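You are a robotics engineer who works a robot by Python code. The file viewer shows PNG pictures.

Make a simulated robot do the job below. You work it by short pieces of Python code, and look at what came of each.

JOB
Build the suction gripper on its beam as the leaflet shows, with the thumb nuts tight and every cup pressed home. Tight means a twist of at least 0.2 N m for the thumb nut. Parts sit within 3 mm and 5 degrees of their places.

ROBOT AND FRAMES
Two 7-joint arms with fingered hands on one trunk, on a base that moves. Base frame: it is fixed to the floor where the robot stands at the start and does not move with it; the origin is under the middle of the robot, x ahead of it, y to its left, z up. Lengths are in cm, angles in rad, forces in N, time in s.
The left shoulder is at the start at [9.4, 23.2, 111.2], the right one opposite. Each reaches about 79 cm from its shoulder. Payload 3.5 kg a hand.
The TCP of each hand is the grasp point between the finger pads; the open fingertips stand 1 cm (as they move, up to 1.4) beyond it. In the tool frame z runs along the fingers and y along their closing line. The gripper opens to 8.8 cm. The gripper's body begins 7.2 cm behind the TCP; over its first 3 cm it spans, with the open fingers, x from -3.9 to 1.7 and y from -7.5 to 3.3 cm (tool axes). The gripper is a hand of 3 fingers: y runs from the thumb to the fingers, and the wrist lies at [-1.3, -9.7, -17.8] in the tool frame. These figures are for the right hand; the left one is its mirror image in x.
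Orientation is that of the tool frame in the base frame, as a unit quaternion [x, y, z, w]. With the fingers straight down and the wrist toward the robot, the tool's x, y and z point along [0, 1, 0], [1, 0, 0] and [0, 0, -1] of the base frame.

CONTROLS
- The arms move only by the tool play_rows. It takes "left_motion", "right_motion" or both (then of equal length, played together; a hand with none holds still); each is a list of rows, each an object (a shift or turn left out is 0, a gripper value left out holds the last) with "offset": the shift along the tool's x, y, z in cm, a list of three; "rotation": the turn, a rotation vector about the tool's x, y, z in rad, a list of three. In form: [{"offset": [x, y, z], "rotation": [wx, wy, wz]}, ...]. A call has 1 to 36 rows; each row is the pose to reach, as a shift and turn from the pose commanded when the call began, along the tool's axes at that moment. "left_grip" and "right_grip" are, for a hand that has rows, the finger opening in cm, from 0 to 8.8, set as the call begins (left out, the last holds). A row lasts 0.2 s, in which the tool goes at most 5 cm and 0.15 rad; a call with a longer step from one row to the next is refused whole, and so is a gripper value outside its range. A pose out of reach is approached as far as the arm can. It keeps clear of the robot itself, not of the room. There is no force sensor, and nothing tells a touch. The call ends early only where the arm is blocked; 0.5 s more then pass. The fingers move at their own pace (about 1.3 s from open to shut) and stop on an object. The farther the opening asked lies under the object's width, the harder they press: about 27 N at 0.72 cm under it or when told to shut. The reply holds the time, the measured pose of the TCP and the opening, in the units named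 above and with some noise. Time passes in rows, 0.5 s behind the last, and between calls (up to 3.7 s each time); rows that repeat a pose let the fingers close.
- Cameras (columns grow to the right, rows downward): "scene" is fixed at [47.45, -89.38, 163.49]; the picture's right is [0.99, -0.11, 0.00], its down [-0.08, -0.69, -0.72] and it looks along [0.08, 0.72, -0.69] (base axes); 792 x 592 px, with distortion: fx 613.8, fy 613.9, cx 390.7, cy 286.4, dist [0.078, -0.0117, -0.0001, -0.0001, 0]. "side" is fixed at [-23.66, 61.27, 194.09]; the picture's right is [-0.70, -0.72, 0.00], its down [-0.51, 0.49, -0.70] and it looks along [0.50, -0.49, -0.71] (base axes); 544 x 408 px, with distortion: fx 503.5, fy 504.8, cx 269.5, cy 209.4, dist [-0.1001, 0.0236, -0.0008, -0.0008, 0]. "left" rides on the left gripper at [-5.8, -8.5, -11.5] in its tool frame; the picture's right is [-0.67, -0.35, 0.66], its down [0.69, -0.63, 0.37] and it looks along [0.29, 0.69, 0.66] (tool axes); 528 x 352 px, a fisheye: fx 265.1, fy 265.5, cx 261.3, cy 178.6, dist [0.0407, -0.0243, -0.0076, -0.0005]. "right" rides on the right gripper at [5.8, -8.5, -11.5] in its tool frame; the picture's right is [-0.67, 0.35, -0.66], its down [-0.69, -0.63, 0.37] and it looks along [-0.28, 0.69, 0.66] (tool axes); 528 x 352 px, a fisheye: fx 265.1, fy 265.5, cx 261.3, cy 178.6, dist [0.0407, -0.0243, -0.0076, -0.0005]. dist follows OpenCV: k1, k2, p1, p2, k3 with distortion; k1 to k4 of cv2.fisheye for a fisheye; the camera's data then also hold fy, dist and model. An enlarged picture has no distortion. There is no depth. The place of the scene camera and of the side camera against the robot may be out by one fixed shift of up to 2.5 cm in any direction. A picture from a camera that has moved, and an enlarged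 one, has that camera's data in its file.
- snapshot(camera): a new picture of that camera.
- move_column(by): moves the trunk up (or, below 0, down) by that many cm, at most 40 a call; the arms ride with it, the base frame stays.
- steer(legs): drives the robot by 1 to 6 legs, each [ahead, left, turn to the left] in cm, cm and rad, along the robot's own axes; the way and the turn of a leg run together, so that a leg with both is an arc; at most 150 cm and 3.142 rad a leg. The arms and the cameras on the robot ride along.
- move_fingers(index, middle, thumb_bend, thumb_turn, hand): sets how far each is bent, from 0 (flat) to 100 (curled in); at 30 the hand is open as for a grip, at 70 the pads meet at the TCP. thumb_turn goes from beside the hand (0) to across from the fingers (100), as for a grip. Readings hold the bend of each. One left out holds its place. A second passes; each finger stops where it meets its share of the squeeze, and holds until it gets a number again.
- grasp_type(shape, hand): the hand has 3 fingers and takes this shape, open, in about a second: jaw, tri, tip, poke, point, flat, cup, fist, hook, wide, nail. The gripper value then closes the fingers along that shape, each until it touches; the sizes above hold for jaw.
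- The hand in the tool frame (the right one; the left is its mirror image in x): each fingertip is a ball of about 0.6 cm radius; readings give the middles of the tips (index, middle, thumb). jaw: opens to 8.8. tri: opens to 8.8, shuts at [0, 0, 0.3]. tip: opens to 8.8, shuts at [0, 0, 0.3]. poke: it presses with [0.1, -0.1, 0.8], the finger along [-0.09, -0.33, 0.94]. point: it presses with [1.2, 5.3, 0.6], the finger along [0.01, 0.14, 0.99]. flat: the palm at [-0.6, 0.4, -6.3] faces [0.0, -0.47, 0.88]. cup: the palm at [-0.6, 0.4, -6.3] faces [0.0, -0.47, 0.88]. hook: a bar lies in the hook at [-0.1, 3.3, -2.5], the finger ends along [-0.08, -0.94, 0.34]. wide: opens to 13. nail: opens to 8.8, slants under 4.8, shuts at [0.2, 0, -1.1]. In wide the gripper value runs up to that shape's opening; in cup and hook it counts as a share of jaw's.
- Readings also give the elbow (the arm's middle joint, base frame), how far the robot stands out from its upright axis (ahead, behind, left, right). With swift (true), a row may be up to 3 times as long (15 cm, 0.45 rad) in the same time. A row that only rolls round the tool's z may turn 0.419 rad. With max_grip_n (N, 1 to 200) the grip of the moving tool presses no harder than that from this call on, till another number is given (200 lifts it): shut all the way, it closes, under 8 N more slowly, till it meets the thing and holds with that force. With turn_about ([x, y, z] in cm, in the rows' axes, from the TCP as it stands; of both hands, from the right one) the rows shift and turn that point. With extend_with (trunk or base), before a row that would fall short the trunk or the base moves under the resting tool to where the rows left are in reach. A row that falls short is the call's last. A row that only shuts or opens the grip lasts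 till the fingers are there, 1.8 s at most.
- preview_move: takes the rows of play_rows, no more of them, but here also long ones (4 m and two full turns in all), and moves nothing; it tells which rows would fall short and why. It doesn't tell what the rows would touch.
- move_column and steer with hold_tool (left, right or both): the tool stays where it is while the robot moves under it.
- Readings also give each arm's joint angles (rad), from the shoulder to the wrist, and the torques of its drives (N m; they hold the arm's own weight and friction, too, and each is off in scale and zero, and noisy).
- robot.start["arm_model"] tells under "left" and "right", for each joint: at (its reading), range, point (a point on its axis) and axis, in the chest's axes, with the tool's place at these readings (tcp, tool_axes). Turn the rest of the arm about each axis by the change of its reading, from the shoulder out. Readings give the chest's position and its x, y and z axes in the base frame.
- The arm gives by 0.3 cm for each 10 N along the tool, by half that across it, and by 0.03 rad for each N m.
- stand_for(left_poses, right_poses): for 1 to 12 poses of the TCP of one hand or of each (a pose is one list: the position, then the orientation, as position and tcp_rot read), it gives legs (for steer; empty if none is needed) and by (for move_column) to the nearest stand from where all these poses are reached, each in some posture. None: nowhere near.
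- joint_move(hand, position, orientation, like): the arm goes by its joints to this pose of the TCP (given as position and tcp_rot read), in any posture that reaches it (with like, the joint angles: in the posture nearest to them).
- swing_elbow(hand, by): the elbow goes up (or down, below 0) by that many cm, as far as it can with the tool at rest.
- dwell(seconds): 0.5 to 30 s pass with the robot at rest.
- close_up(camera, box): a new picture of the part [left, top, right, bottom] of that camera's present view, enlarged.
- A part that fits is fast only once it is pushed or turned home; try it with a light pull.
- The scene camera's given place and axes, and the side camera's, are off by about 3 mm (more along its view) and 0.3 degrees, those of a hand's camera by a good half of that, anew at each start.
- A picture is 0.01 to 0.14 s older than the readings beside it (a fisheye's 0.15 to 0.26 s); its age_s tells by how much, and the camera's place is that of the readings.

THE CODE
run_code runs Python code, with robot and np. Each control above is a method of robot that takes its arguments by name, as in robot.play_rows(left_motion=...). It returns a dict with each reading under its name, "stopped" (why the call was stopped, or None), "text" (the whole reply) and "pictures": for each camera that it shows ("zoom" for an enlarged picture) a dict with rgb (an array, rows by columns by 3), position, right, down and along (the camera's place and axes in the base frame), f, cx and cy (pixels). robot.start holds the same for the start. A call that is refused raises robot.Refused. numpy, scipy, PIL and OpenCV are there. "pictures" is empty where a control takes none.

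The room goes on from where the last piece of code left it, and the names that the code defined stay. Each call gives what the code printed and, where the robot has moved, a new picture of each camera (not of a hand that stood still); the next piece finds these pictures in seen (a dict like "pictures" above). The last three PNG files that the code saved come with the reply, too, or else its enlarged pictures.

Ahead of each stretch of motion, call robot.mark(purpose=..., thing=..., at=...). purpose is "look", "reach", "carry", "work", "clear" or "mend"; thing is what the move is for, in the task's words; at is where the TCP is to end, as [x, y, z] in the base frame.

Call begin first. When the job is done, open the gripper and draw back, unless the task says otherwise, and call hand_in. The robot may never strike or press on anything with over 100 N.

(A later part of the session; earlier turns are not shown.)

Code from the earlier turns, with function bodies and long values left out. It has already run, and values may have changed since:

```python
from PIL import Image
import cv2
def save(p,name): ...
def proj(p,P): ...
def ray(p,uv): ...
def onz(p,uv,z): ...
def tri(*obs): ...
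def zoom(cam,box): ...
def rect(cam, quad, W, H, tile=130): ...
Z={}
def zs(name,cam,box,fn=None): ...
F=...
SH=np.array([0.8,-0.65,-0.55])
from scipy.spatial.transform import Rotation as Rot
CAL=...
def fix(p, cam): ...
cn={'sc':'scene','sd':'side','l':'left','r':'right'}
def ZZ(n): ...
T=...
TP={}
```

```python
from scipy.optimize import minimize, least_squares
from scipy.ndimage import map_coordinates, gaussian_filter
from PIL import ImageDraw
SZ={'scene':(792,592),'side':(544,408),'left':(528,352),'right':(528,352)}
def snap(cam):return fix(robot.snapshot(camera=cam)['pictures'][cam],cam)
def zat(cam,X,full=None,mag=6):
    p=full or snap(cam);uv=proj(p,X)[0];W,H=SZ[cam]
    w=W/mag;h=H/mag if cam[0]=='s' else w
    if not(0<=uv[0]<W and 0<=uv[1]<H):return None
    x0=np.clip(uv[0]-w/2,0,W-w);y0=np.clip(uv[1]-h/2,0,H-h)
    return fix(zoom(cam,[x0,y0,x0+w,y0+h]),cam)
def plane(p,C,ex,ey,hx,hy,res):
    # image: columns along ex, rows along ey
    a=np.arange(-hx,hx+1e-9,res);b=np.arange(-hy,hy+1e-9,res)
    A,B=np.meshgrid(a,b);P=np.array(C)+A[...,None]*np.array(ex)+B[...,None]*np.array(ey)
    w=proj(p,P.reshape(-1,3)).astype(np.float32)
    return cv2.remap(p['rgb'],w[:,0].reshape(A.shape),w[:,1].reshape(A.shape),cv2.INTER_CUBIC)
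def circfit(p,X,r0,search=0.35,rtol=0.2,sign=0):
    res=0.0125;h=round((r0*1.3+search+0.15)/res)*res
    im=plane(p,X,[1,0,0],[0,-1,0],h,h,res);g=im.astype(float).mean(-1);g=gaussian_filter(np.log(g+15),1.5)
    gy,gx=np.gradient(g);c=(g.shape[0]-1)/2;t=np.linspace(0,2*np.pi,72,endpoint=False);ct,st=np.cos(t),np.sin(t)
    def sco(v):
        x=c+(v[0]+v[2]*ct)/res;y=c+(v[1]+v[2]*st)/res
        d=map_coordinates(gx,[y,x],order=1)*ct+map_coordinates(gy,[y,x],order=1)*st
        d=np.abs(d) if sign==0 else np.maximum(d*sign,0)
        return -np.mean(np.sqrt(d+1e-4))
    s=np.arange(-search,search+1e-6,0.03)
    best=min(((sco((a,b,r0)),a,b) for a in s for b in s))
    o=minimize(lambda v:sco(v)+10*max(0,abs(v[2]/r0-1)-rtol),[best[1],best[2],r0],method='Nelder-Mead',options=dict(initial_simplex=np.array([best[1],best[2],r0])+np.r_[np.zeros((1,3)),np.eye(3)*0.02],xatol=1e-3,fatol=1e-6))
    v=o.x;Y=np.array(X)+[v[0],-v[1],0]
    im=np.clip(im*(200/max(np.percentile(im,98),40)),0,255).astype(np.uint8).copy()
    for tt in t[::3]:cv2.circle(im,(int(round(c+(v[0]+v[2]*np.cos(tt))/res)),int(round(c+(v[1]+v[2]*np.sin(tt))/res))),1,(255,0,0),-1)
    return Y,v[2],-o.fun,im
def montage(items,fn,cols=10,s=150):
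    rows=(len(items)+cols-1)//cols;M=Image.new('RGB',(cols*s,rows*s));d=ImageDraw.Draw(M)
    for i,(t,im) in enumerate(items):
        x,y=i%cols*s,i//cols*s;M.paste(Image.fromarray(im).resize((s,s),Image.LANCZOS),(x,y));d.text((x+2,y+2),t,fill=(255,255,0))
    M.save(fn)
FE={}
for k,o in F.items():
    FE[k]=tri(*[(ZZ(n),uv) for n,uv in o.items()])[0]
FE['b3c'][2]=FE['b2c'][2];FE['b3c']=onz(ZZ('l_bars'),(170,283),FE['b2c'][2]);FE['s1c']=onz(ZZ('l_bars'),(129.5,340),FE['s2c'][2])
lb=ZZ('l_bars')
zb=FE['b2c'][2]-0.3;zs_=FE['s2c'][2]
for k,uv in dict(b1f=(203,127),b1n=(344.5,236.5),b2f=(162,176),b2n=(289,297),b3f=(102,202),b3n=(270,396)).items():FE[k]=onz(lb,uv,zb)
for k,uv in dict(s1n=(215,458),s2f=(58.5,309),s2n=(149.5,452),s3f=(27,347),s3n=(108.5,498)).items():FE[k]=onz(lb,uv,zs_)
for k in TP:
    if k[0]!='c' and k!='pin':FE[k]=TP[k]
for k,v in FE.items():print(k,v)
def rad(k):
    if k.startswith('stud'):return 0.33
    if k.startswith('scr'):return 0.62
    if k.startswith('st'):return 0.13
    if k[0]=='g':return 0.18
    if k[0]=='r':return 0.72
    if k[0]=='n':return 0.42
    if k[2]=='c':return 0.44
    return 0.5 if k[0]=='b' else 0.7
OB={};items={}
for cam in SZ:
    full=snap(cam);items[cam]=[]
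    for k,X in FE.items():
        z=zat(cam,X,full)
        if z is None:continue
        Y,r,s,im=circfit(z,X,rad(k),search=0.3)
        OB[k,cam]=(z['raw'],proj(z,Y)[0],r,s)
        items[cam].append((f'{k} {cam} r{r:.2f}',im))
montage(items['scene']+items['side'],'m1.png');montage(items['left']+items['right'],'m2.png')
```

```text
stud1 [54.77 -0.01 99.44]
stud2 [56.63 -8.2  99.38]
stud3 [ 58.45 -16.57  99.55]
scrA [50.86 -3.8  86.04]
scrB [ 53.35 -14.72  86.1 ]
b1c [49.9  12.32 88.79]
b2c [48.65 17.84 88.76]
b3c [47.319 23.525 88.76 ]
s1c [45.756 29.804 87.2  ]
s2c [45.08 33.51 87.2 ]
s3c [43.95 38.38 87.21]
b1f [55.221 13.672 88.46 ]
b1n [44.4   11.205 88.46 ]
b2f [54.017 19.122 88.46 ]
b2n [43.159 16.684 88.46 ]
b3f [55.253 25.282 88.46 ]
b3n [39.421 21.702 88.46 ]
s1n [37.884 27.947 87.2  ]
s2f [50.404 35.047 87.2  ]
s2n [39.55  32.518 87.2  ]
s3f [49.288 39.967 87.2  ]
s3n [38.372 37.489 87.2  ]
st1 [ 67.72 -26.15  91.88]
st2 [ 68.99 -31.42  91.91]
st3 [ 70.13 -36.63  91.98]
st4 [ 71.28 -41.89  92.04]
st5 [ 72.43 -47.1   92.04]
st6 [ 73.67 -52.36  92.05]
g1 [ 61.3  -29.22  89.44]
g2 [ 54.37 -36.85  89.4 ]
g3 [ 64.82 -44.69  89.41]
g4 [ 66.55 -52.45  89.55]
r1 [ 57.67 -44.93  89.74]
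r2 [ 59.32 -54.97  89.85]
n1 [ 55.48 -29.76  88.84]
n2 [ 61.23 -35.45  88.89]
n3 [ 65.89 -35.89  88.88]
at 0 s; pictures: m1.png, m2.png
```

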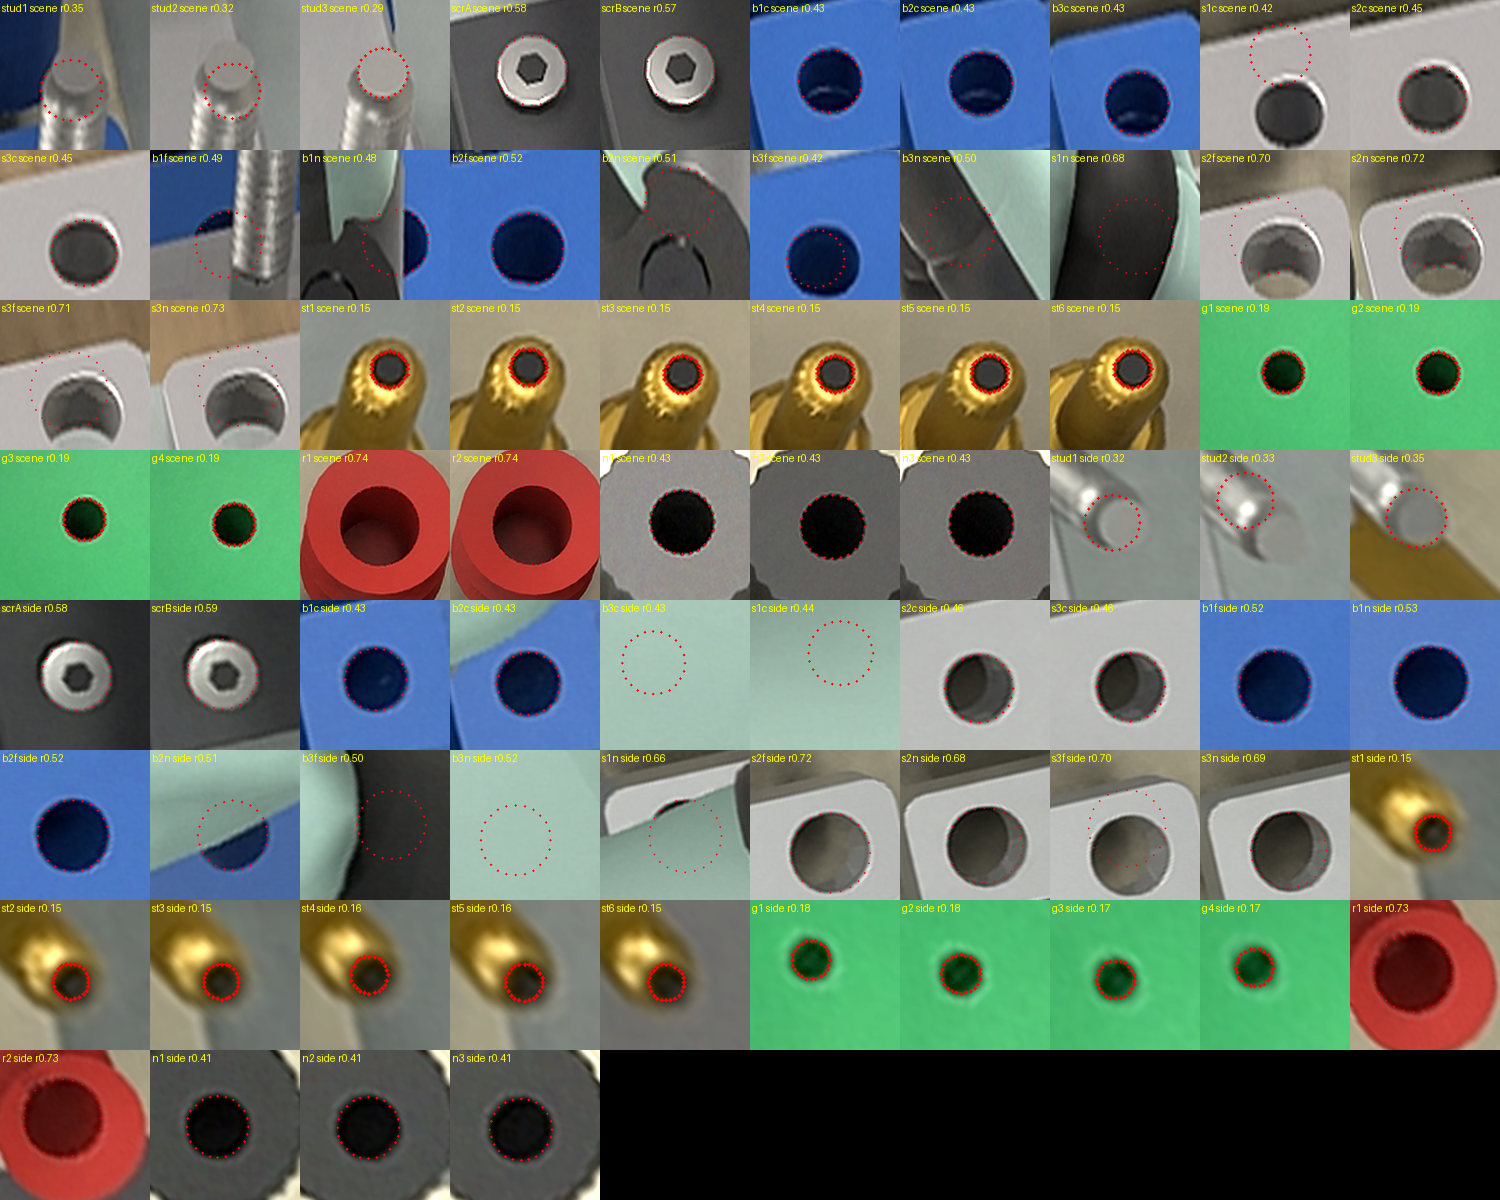

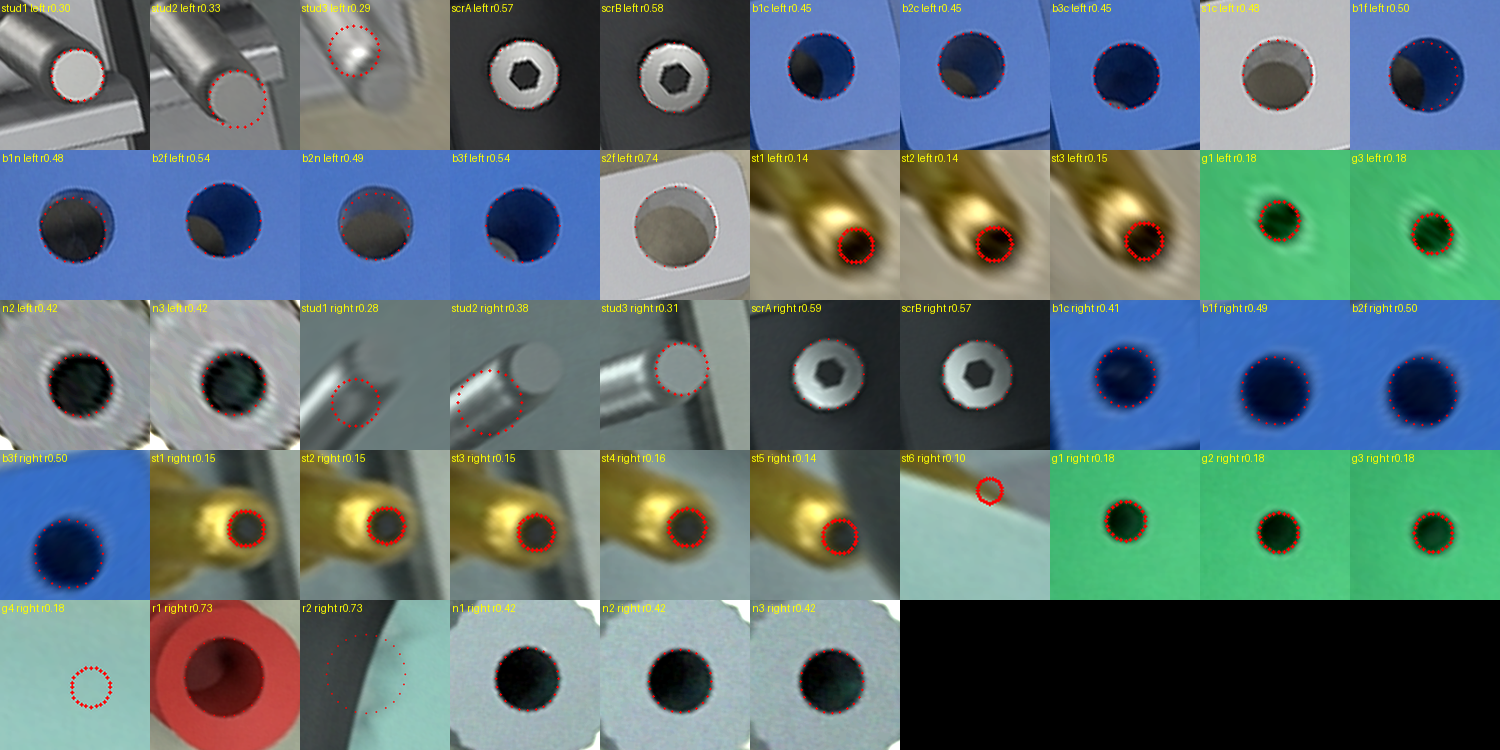

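```python
for cam in ['left','right']:
    ps=[OB[k][0] for k in OB if k[1]==cam]
    print(cam,np.std([p['position'] for p in ps],0),np.std([p['along'] for p in ps],0),np.std([p['right'] for p in ps],0))
bad={'scene':'stud1 stud2 s1c b1f b1n b2n b3f b3n s1n s2f s2n s3f s3n','side':'stud1 stud2 stud3 b3c s1c b2n b3f b3n s1n s3f','left':'stud2 stud3 b1f b1n b2n','right':'stud1 stud2 st6 g4 r2'}
good=[k for k in OB if k[0] not in bad[k[1]].split()]
def grp(k):
    if k.startswith('stud'):return 'stud'
    if k.startswith('scr'):return 'scr'
    if k.startswith('st'):return 'st'
    if k[0] in 'grn':return k[0]
    if k[0]=='b':return 'bc' if k[2]=='c' else 'be'
    return 's'
def BA(good,OB,FE,verbose=True):
    names=sorted({k[0] for k in good});G=sorted({grp(k) for k in names});cams=list(SZ)
    def unpack(v):
        sh=v[:3];
        for i,c in enumerate(cams):
            t=v[3+6*i:6+6*i];w=v[6+6*i:9+6*i]
            CAL[c]=((t+sh) if c[0]=='s' else t,w)
        zz=dict(zip(G,v[27:27+len(G)]));xy=v[27+len(G):].reshape(-1,2)
        return {k:np.r_[xy[i],zz[grp(k)]] for i,k in enumerate(names)}
    def res(v):
        P=unpack(v);R=[]
        for k in good:
            p=fix(OB[k][0],k[1]);d=ray(p,OB[k][1])[0];e=P[k[0]]-p['position'];R+=list((e-d*(d@e))/0.02)
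        for i,c in enumerate(cams):
            s=(0.25,0.004) if c[0]=='s' else (0.13,0.0025)
            R+=list(v[3+6*i:6+6*i]/s[0])+list(v[6+6*i:9+6*i]/s[1])
        return np.array(R)
    v0=np.r_[SH,np.zeros(24),[np.mean([FE[k][2] for k in names if grp(k)==g]) for g in G],np.ravel([FE[k][:2] for k in names])]
    o=least_squares(res,v0,loss='soft_l1',f_scale=2)
    r=res(o.x);P=unpack(o.x)
    if verbose:
        print('shift',o.x[:3]);print(CAL)
        e=np.linalg.norm(r[:3*len(good)].reshape(-1,3),axis=1)*0.02
        print('rms',np.sqrt((e**2).mean()),[(k,round(x,2)) for k,x in zip(good,e) if x>0.05])
    return P
P1=BA(good,OB,FE)
for k,v in P1.items():print(k,v)
```

```text
left [0. 0. 0.] [0. 0. 0.] [0. 0. 0.]
right [0. 0. 0.] [0. 0. 0.] [0. 0. 0.]
shift [ 0.657 -1.084 -0.036]
{'scene': (array([ 0.597, -1.096,  0.099]), array([ 0.001,  0.001, -0.001])), 'side': (array([ 0.716, -1.072, -0.172]), array([-0.002, -0.003, -0.001])), 'left': (array([0.075, 0.05 , 0.168]), array([ 0.001,  0.001, -0.002])), 'right': (array([ 0.116, -0.014, -0.145]), array([ 0.002, -0.001,  0.002]))}
rms 0.006151249325182701 []
b1c [49.841 12.309 89.138]
b1f [55.192 13.533 88.731]
b1n [44.48  11.089 88.731]
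b2c [48.6   17.767 89.138]
b2f [53.957 18.988 88.731]
b3c [47.35  23.215 89.138]
b3f [55.15  24.996 88.731]
g1 [ 61.356 -29.111  89.522]
g2 [ 54.408 -36.848  89.522]
g3 [ 64.908 -44.694  89.522]
g4 [ 66.686 -52.487  89.522]
n1 [ 55.492 -29.734  89.023]
n2 [ 61.305 -35.464  89.023]
n3 [ 65.981 -35.893  89.023]
r1 [ 57.711 -44.959  89.767]
r2 [ 59.446 -55.023  89.767]
s1c [45.833 29.433 87.548]
s2c [45.038 33.329 87.548]
s2f [50.391 34.56  87.548]
s2n [39.633 32.137 87.548]
s3c [43.92  38.206 87.548]
s3n [38.519 37.008 87.548]
scrA [50.851 -3.741 86.367]
scrB [ 53.335 -14.641  86.367]
st1 [ 67.838 -26.101  92.122]
st2 [ 69.035 -31.357  92.122]
st3 [ 70.238 -36.621  92.122]
st4 [ 71.441 -41.87   92.122]
st5 [ 72.627 -47.142  92.122]
st6 [ 73.829 -52.393  92.122]
stud1 [54.666  0.08  99.799]
stud3 [ 58.467 -16.448  99.799]
at 0 s; pictures: none, as the robot has not moved
```

```python
TH=np.radians(12.87);ea=np.array([np.cos(TH),np.sin(TH),0]);eb=np.array([-np.sin(TH),np.cos(TH),0]);ez=np.array([0,0,1.])
P1['stud2']=(P1['stud1']+P1['stud3'])/2
def gridview(p,C,ex,ey,hx,hy,res=0.0125,step=0.5,gain=None,label=''):
    im=plane(p,C,ex,ey,hx,hy,res)
    g=gain or 220/max(np.percentile(im,99),40)
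    I=Image.fromarray(np.clip(im*g,0,255).astype(np.uint8));d=ImageDraw.Draw(I,'RGBA')
    for a in np.arange(-np.floor(hx/step)*step,hx+1e-6,step):
        x=(a+hx)/res;d.line([x,0,x,I.size[1]],fill=(255,255,0,130 if abs(a)<1e-6 else 50));d.text((x+2,I.size[1]-12),f'{a:g}',fill=(255,0,0))
    for b in np.arange(-np.floor(hy/step)*step,hy+1e-6,step):
        y=(b+hy)/res;d.line([0,y,I.size[0],y],fill=(255,255,0,130 if abs(b)<1e-6 else 50));d.text((2,y-11),f'{-b:g}',fill=(255,0,0))
    d.text((30,2),label,fill=(0,255,255))
    return I
def hcat(ims,fn):
    M=Image.new('RGB',(sum(i.size[0] for i in ims)+4*len(ims),max(i.size[1] for i in ims)));x=0
    for i in ims:M.paste(i,(x,0));x+=i.size[0]+4
    M.save(fn);return M
def vview(cam,X,hx,hy,res=0.0125,label='',mag=6,**k):
    z=zat(cam,X,mag=mag);d=np.array(X)-z['position'];ex=np.cross(d,ez);ex/=np.linalg.norm(ex)
    el=np.degrees(np.arctan2(-d[2],np.hypot(d[0],d[1])))
    return gridview(z,X,ex,-ez,hx,hy,res,label=f'{label} {cam} el{el:.1f} z0={X[2]:.2f}',**k)
hcat([vview('scene',P1['st3']-[0,0,2.5],1.5,4.5,label='st3'),vview('left',P1['st2']-[0,0,2.5],1.5,4.5,label='st2'),vview('scene',P1['stud3']-[0,0,2.5],1.5,4.5,label='stud3'),vview('right',P1['stud2']-[0,0,2.5],1.5,4.5,label='stud2'),vview('scene',P1['n2']-[0,0,1],2,4.5,label='n2')],'m1.png')
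hcat([vview('scene',P1['g1']-[0,0,1],2.75,4,label='g1'),vview('side',P1['g3']-[0,0,1],2.75,4,label='g3'),vview('side',P1['r1']-[0,0,1],2,4,label='r1'),vview('left',P1['n3']-[0,0,1],2,4,label='n3')],'m2.png')
X=P1['b1c'];hcat([gridview(zat('left',X,mag=3),[X[0],X[1],88.73],ea,-eb,8,3,label='b1 top')],'m3.png')
```

```text
at 0 s; pictures: m1.png, m2.png, m3.png
```

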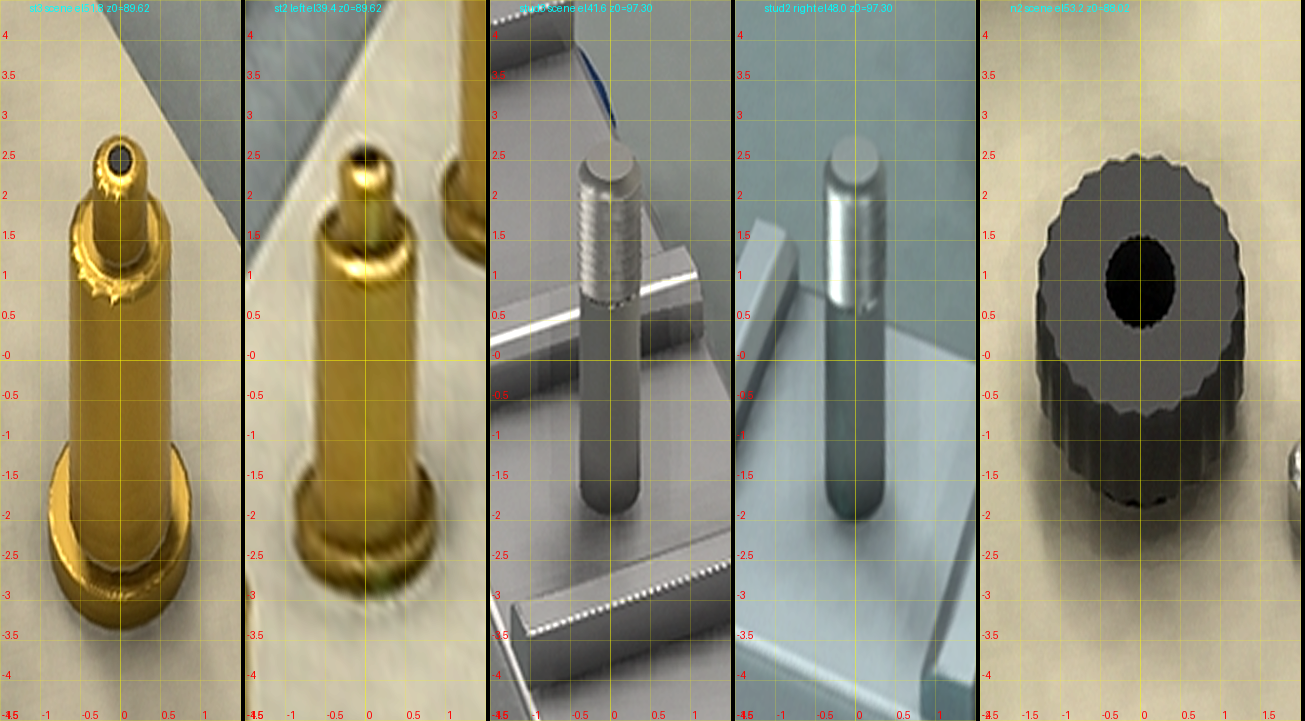

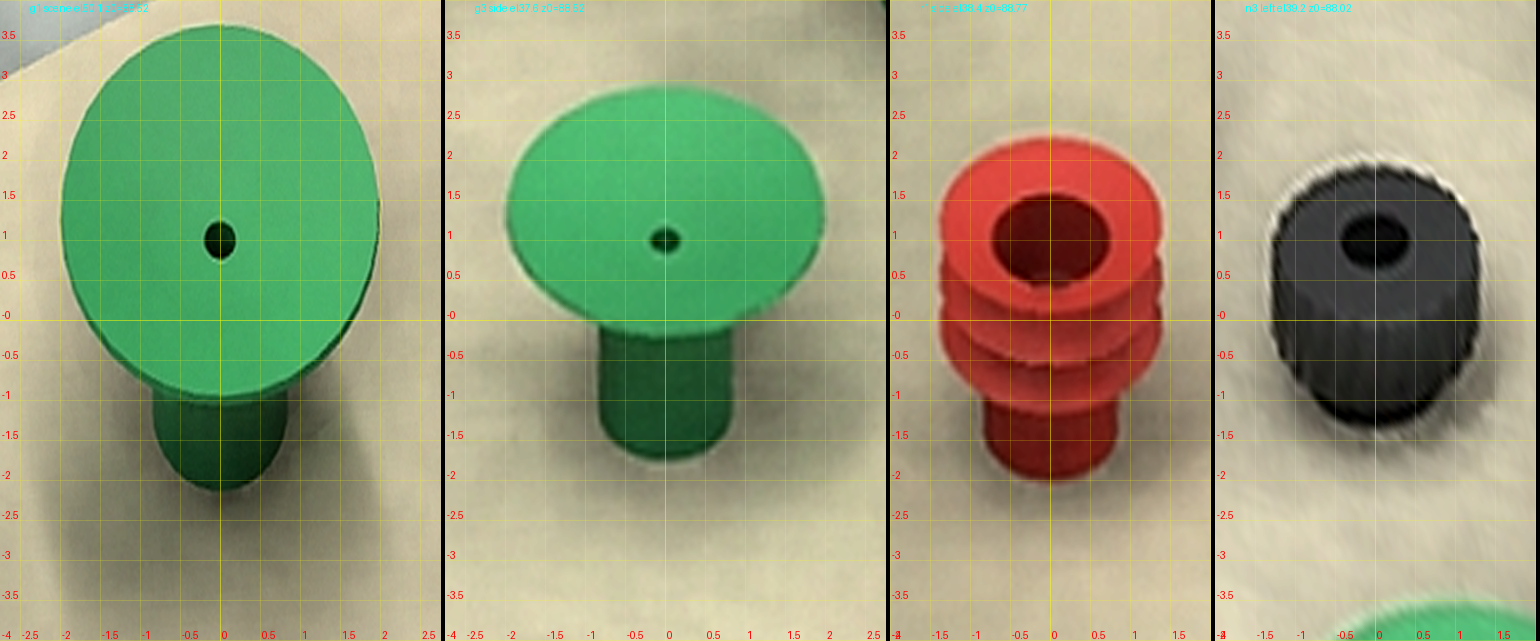

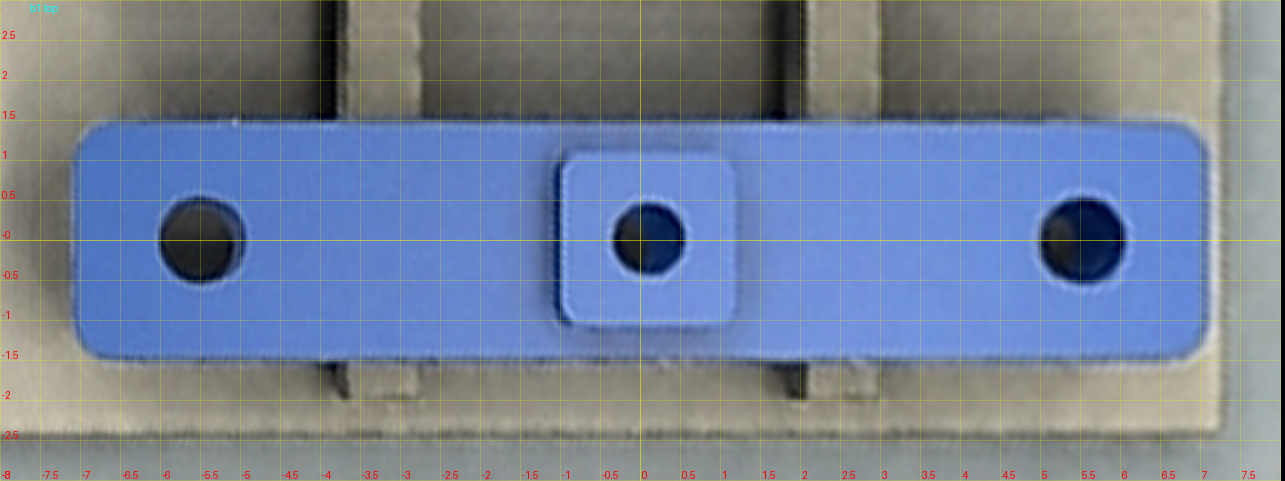

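```python
zs('sc_rh','scene',[160,90,340,235]);zs('sc_lh','scene',[280,0,412,99]);zs('sd_rh','side',[325,55,416,130])
```

```text
at 0 s; pictures: sc_rh.png, sc_lh.png, sd_rh.png
```

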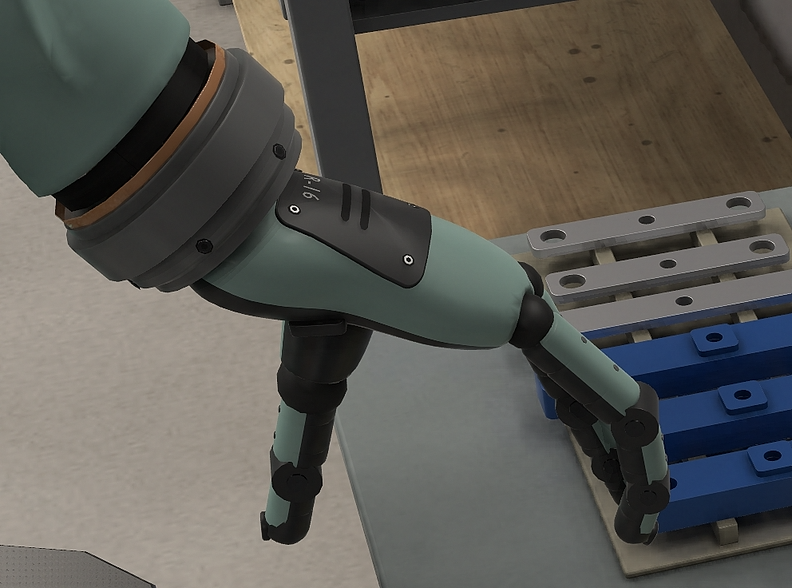

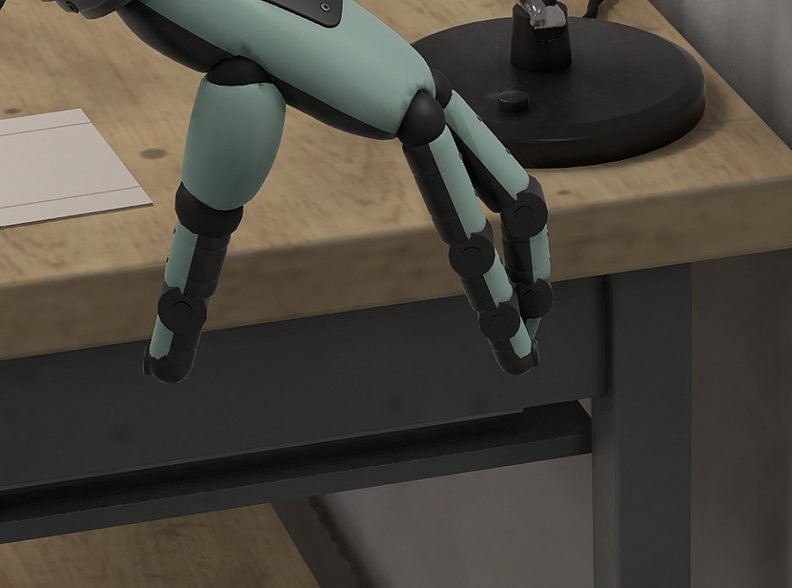

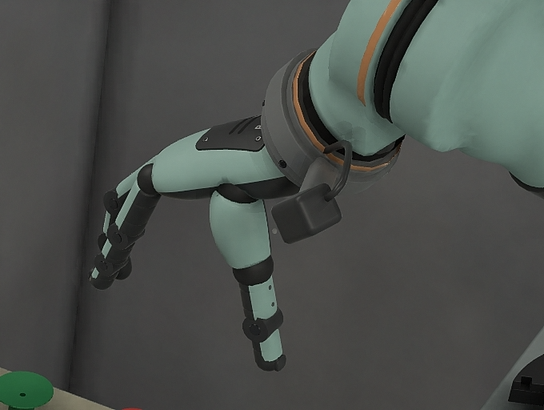

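```python
C=np.r_[P1['stud2'][:2],95.7]
hcat([gridview(zat('left',C,mag=3),C,-eb,-ea,13,3,res=0.02,label='beam top left')],'m1.png')
hcat([gridview(zat('scene',C,mag=4),C,-eb,-ea,13,3,res=0.02,label='beam top scene')],'m2.png')
X=P1['s2c'];X2=np.r_[P1['b1c'][:2],88.0]-1.5*eb
a=gridview(zat('side',X,mag=5),X,ea,-eb,8,2,label='s2 top');b=gridview(zat('scene',X2,mag=6),X2,ea,-ez,8,2.5,label='b1 side z0=88');c=gridview(zat('scene',X,mag=6),X-1.2*eb,ea,-ez,8,1.5,label='s2 side')
M=Image.new('RGB',(a.size[0],a.size[1]+b.size[1]+c.size[1]));M.paste(a,(0,0));M.paste(b,(0,a.size[1]));M.paste(c,(0,a.size[1]+b.size[1]));M.save('m3.png')
```

```text
at 0 s; pictures: m1.png, m2.png, m3.png
```

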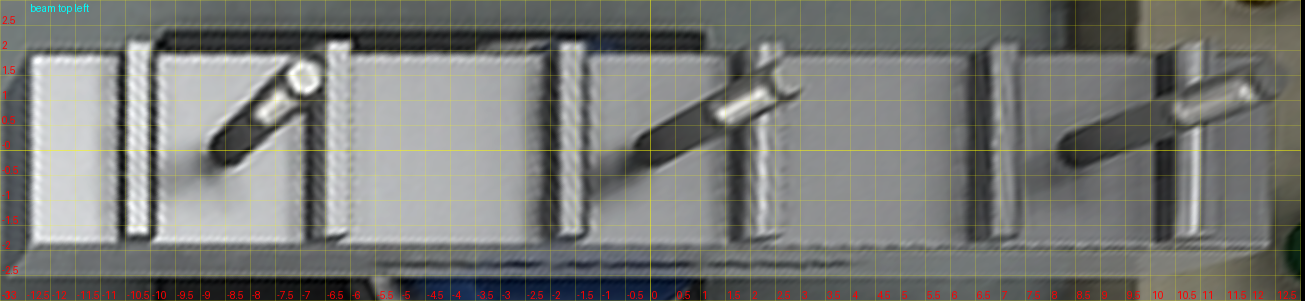

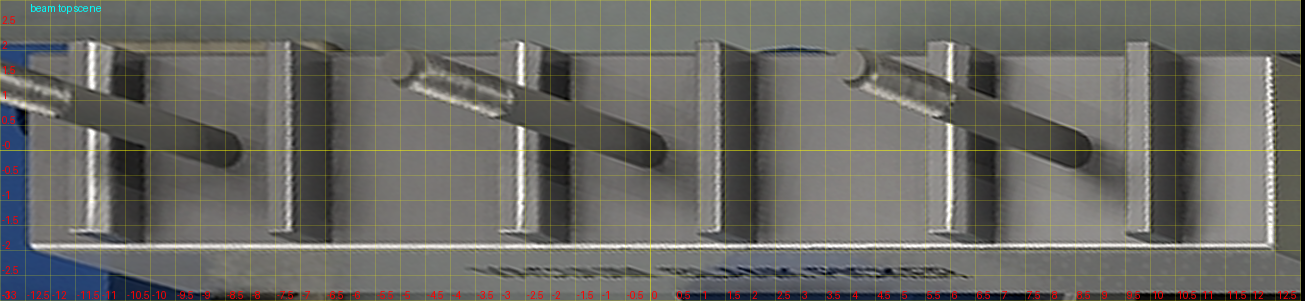

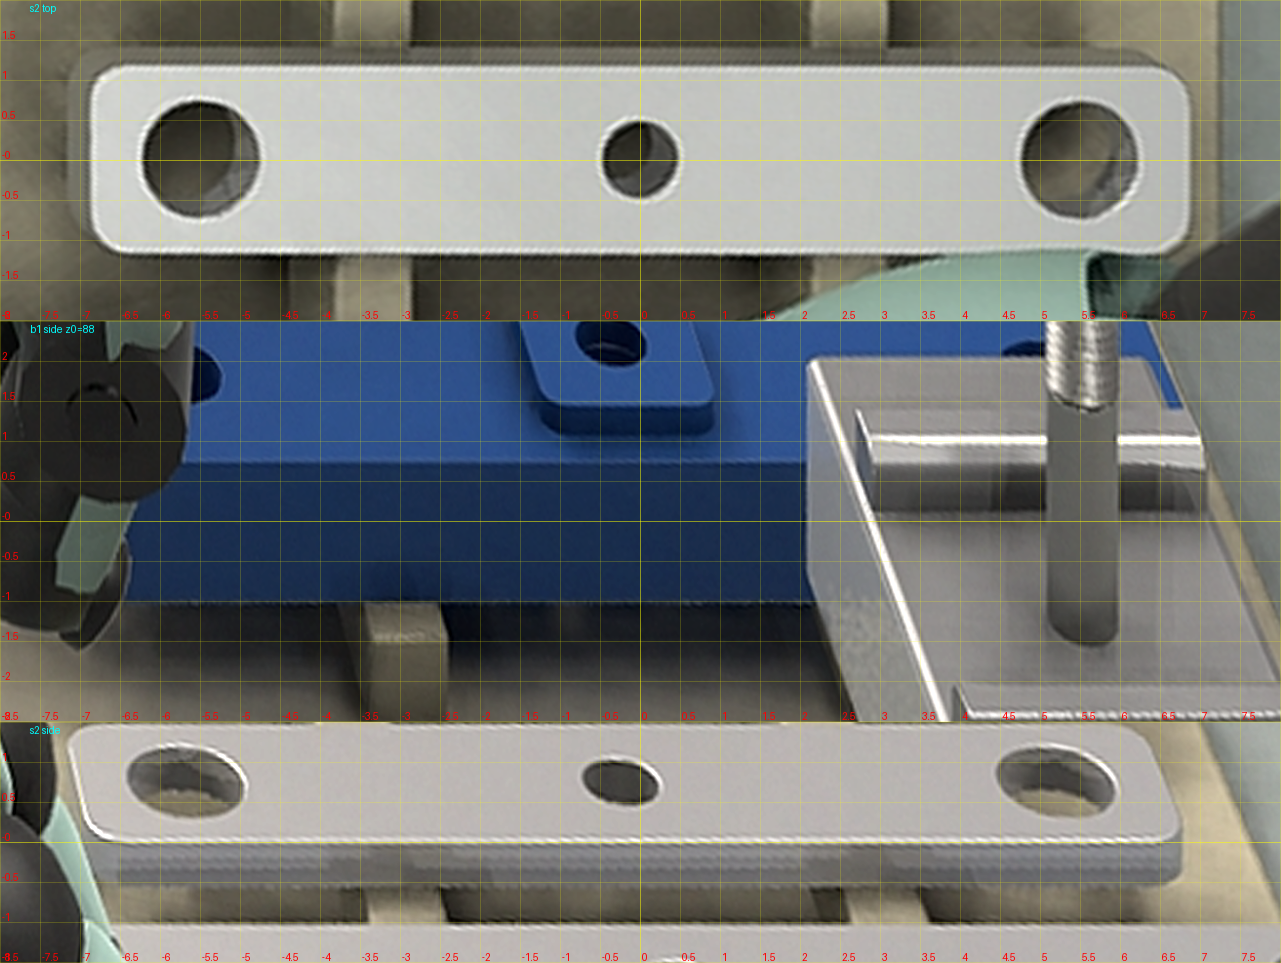

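```python
AM=robot.start['arm_model'];ST=robot.start
def fk(h,q,st=None,joints=False):
    st=st or ST;m=AM[h];R=np.eye(3);t=np.zeros(3);pts=[]
    for i in range(7):
        a=np.array(m['axis'][i]);a=a/np.linalg.norm(a);p=np.array(m['point'][i]);Ri=Rot.from_rotvec(a*(q[i]-m['at'][i])).as_matrix()
        pts.append(R@p+t)
        t=R@(p-Ri@p)+t;R=R@Ri
    Cx=np.array(st['chest axes']).T;c=np.array(st['chest position'])
    out=(Cx@(R@np.array(m['tcp'])+t)+c,Cx@R@np.array(m['tool_axes']).T)
    return out+(np.array(pts)@Cx.T+c,) if joints else out
def Rdown(yaw):
    # tool z down, tool y along heading yaw (rad)
    y=np.array([np.cos(yaw),np.sin(yaw),0]);z=np.array([0,0,-1.]);return np.array([np.cross(y,z),y,z]).T
def ik(h,p,R,q0,st=None,marg=0.05):
    lo,hi=np.array(AM[h]['range']).T;lo=lo+marg;hi=hi-marg;q0=np.clip(q0,lo+1e-3,hi-1e-3)
    def f(q):
        a,b=fk(h,q,st);return np.r_[a-p,20*Rot.from_matrix(b@R.T).as_rotvec(),0.05*(q-q0)]
    o=least_squares(f,q0,bounds=(lo,hi),max_nfev=60);return o.x,np.linalg.norm(o.fun[:6])
print(fk('left',ST['left_joint angles'],joints=True))
def pose(p,R):return list(map(float,p))+list(map(float,Rot.from_matrix(R).as_quat()))
def rows_to(h,p,R,st=None):
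    st=st or ST;p0=np.array(st[h+'_position']);R0=Rot.from_quat(st[h+'_tcp_rot']).as_matrix()
    return {'offset':list(map(float,R0.T@(p-p0))),'rotation':list(map(float,Rot.from_matrix(R0.T@R).as_rotvec()))}
RL=Rdown(TH-np.pi/2)
for k in ['b1c','b3c','s3c','stud1','stud3']:
    p=P1[k]+[0,0,0 if k[0:2]!='st' else 5]
    print(k,ik('left',p,RL,np.array(ST['left_joint angles'])))
    print(robot.preview_move(left_motion=[rows_to('left',p,RL)])['text'])
for k in ['st1','st6','r2','n1','stud1']:
  for yaw in [0,0.6]:
    p=P1[k]+[0,0,-2 if k!='stud1' else 4]
    print(k,yaw,ik('right',p,Rdown(yaw),np.array(ST['right_joint angles'])))
    print(robot.preview_move(right_motion=[rows_to('right',p,Rdown(yaw))])['text'])
```

```text
(array([ 50.288,  14.311, 117.927]), array([[ 0.   ,  1.   ,  0.002],
       [ 1.   , -0.   ,  0.001],
       [ 0.001,  0.002, -1.   ]]), array([[  7.113,  17.28 , 108.714],
       [  9.396,  23.139, 111.136],
       [ 15.326,  28.885, 114.798],
       [ 30.492,  40.095, 124.639],
       [ 35.195,  33.076, 129.181],
       [ 40.578,  15.574, 135.701],
       [ 43.897,  15.577, 131.314]]))
b1c (array([ 1.067,  0.962, -0.672,  1.848,  1.973, -1.467,  0.018]), np.float64(0.0010088809475944168))
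every row is in reach
left fingertips at the last pose, as now bent (base frame): [[50.4, 7.5, 89.1], [51.8, 7.7, 89.0], [48.7, 17.2, 89.2]]
b3c (array([ 0.841,  1.248, -0.511,  1.899,  2.189, -1.435, -0.25 ]), np.float64(0.002733053308729242))
every row is in reach
left fingertips at the last pose, as now bent (base frame): [[47.9, 18.4, 89.1], [49.3, 18.6, 89.0], [46.2, 28.1, 89.2]]
s3c (array([ 1.059,  1.752, -1.144,  1.757,  2.731, -1.163, -1.069]), np.float64(0.0009786575320730171))
every row is in reach
left fingertips at the last pose, as now bent (base frame): [[44.5, 33.4, 87.5], [45.8, 33.6, 87.4], [42.7, 43.1, 87.6]]
stud1 (array([ 1.579,  0.624, -0.682,  1.438,  2.107, -1.77 ,  0.295]), np.float64(0.0003354543457776584))
every row is in reach
left fingertips at the last pose, as now bent (base frame): [[55.2, -4.7, 104.8], [56.6, -4.5, 104.7], [53.5, 5.0, 104.8]]
stud3 (array([ 1.957,  0.124, -0.896,  0.59 ,  2.078, -1.525, -0.044]), np.float64(0.0014361337630087415))
every row is in reach
left fingertips at the last pose, as now bent (base frame): [[59.0, -21.3, 104.8], [60.4, -21.1, 104.7], [57.3, -11.5, 104.9]]
st1 0 (array([ 1.295,  0.975, -0.866,  1.374,  1.375, -1.383,  1.062]), np.float64(0.0002986600629541854))
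every row is in reach
right fingertips at the last pose, as now bent (base frame): [[72.6, -25.5, 90.1], [72.7, -26.9, 90.0], [62.7, -26.0, 90.2]]
st1 0.6 (array([ 1.278,  0.955, -0.774,  1.171,  1.782, -1.277,  0.134]), np.float64(0.0017482589469710742))
every row is in reach
right fingertips at the last pose, as now bent (base frame): [[71.4, -22.8, 90.1], [72.3, -23.9, 90.0], [63.5, -28.8, 90.2]]
st6 0 (array([ 1.47 ,  0.878, -0.644,  0.194,  1.622, -1.057, -0.212]), np.float64(2.6365884593936935))
right hand would fall short: row 1 (row 1: the arm is stretched; short by 4.1 cm and 0.0 rad; the last pose is in reach with the trunk moved by -10.0 cm; with extend_with the robot looks for a place from which the rows are in reach)
right fingertips at the last pose, as now bent (base frame): [[78.6, -51.8, 90.1], [78.7, -53.2, 90.0], [68.7, -52.3, 90.2]]
st6 0.6 (array([ 1.438,  0.906, -0.442,  0.191,  1.803, -1.286, -0.809]), np.float64(5.929189028143891))
right hand would fall short: row 1 (row 1: the arm is stretched; short by 8.7 cm and 0.105 rad; no clear posture reaches the last pose from here; it does with the base 7.1 cm ahead and -7.1 to the left and the trunk moved by -15.0; with extend_with the robot looks for a place from which the rows are in reach)
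right fingertips at the last pose, as now bent (base frame): [[77.4, -49.1, 90.1], [78.3, -50.2, 90.0], [69.5, -55.1, 90.2]]
r2 0 (array([ 0.832,  1.373, -0.526,  1.147,  1.795, -1.099,  0.193]), np.float64(0.00044511293028891475))
every row is in reach
right fingertips at the last pose, as now bent (base frame): [[64.2, -54.4, 87.8], [64.3, -55.8, 87.7], [54.3, -54.9, 87.9]]
r2 0.6 (array([ 1.038,  1.171, -0.375,  0.645,  2.137, -1.575, -0.605]), np.float64(0.0009873308957157616))
every row is in reach
right fingertips at the last pose, as now bent (base frame): [[63.1, -51.7, 87.8], [63.9, -52.8, 87.7], [55.2, -57.8, 87.9]]
n1 0 (array([ 0.913,  1.282, -0.692,  1.942,  1.316, -1.392,  1.287]), np.float64(0.00038549538824467027))
every row is in reach
right fingertips at the last pose, as now bent (base frame): [[60.2, -29.1, 87.0], [60.3, -30.5, 86.9], [50.3, -29.6, 87.1]]
n1 0.6 (array([ 0.774,  1.195, -0.438,  1.767,  1.687, -1.287,  0.329]), np.float64(0.0004429262716706554))
every row is in reach
right fingertips at the last pose, as now bent (base frame): [[59.1, -26.4, 87.0], [60.0, -27.5, 86.9], [51.2, -32.5, 87.1]]
stud1 0 (array([ 1.771,  0.626, -1.007,  1.691,  1.772, -2.132,  2.06 ]), np.float64(0.00020909134482234468))
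every row is in reach
right fingertips at the last pose, as now bent (base frame): [[59.4, 0.7, 103.8], [59.5, -0.7, 103.7], [49.5, 0.2, 103.9]]
stud1 0.6 (array([ 1.606,  0.672, -0.809,  1.7  ,  1.715, -1.809,  1.233]), np.float64(0.00019982949894000742))
every row is in reach
right fingertips at the last pose, as now bent (base frame): [[58.2, 3.4, 103.8], [59.1, 2.3, 103.7], [50.4, -2.6, 103.9]]
at 0 s; pictures: scene, side
```

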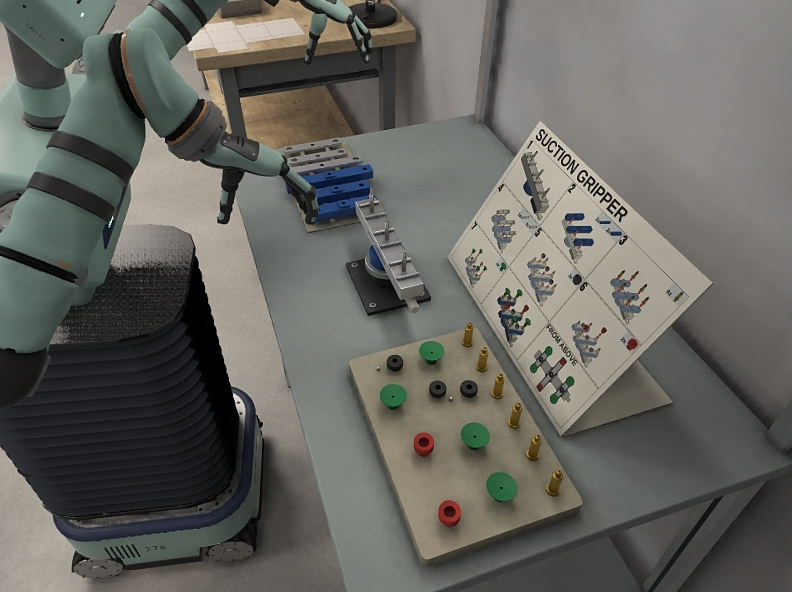

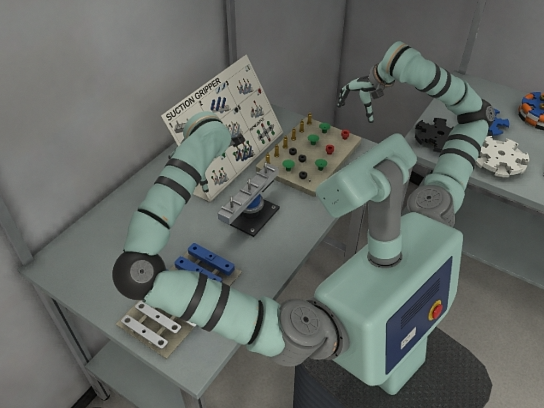

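```python
s=snap('scene');d=snap('side')
print('table edge',onz(s,[(346,591),(290,385),(240,205)],85.6))
print('base rim z25',onz(s,[(255,410),(255,500),(235,392)],25),'trunk top',onz(s,[(190,232),(195,300)],75))
zs('sc_base','scene',[150,200,400,592]);zs('sd_base','side',[240,200,480,408])
def track(h,p,yaws,q0,st=None):
    q=q0.copy();out=[]
    for y in yaws:
        q2,e=ik(h,p,Rdown(y),q,st)
        if e>0.1 or np.abs(q2-q).max()>0.8:break
        q=q2;out.append((y,q))
    return out
for h,y0 in [('right',0.8),('left',-0.8)]:
  for k in ['stud1','stud2','stud3']:
    p=P1[k];q0,e=ik(h,p,Rdown(y0),np.array(ST[h+'_joint angles']))
    a=track(h,p,y0+np.arange(0,4,0.1),q0);b=track(h,p,y0-np.arange(0,4,0.1),q0)
    print(h,k,a[-1],b[-1])
print(robot.stand_for(right_poses=[pose(P1['st6']-[0,0,2],Rdown(0)),pose(P1['st6']+[0,0,10],Rdown(0)),pose(P1['stud1']+[0,0,8],Rdown(0))],left_poses=[pose(P1['s3c'],RL),pose(P1['stud3']+[0,0,5],RL)]))
```

```text
table edge [[ 45.987 -61.272  85.6  ]
 [ 38.944 -30.001  85.6  ]
 [ 28.123  18.737  85.6  ]]
base rim z25 [[ 22.675   9.734  25.   ]
 [ 24.064 -15.908  25.   ]
 [ 16.939  16.336  25.   ]] trunk top [[14.872 24.278 75.   ]
 [18.522  1.858 75.   ]]
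right stud1 (np.float64(2.5), array([ 1.708,  0.256, -0.58 ,  0.678,  2.812, -2.736, -0.425])) (np.float64(-1.3), array([ 2.432,  0.212, -2.159,  1.103,  2.773, -1.954,  2.952]))
right stud2 (np.float64(2.3), array([ 1.598,  0.493, -0.608,  0.868,  2.812, -2.615, -0.398])) (np.float64(-1.4000000000000001), array([ 2.411,  0.406, -2.21 ,  1.245,  2.687, -1.901,  2.952]))
right stud3 (np.float64(2.1), array([ 1.549,  0.683, -0.634,  0.884,  2.797, -2.52 , -0.45 ])) (np.float64(-1.6000000000000003), array([ 2.386,  0.519, -2.339,  1.223,  2.729, -1.899,  2.952]))
left stud1 (np.float64(1.3), array([ 2.434,  0.22 , -2.159,  1.114,  2.768, -1.949,  2.952])) (np.float64(-2.4000000000000004), array([ 1.728,  0.374, -0.833,  0.781,  2.797, -2.385, -0.602]))
left stud2 (np.float64(1.2), array([ 2.18 , -0.111, -1.725,  0.417,  2.541, -2.401,  2.952])) (np.float64(-2.1), array([ 1.846,  0.138, -0.736,  0.44 ,  2.446, -2.098, -0.645]))
left stud3 (np.float64(0.40000000000000013), array([ 2.126, -0.123, -1.396,  0.51 ,  1.812, -1.865,  2.06 ])) (np.float64(-1.5), array([ 1.882,  0.059, -0.841,  0.496,  2.079, -1.54 , -0.28 ]))
{'stopped': None, 'text': 'legs: [[15.0, -7.5, 0.0]]\nby: 0.0', 'legs': [[15.0, -7.5, 0.0]], 'by': 0.0, 'pictures': {}}
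at 0 s; pictures: scene, side, sc_base.png, sd_base.png
```

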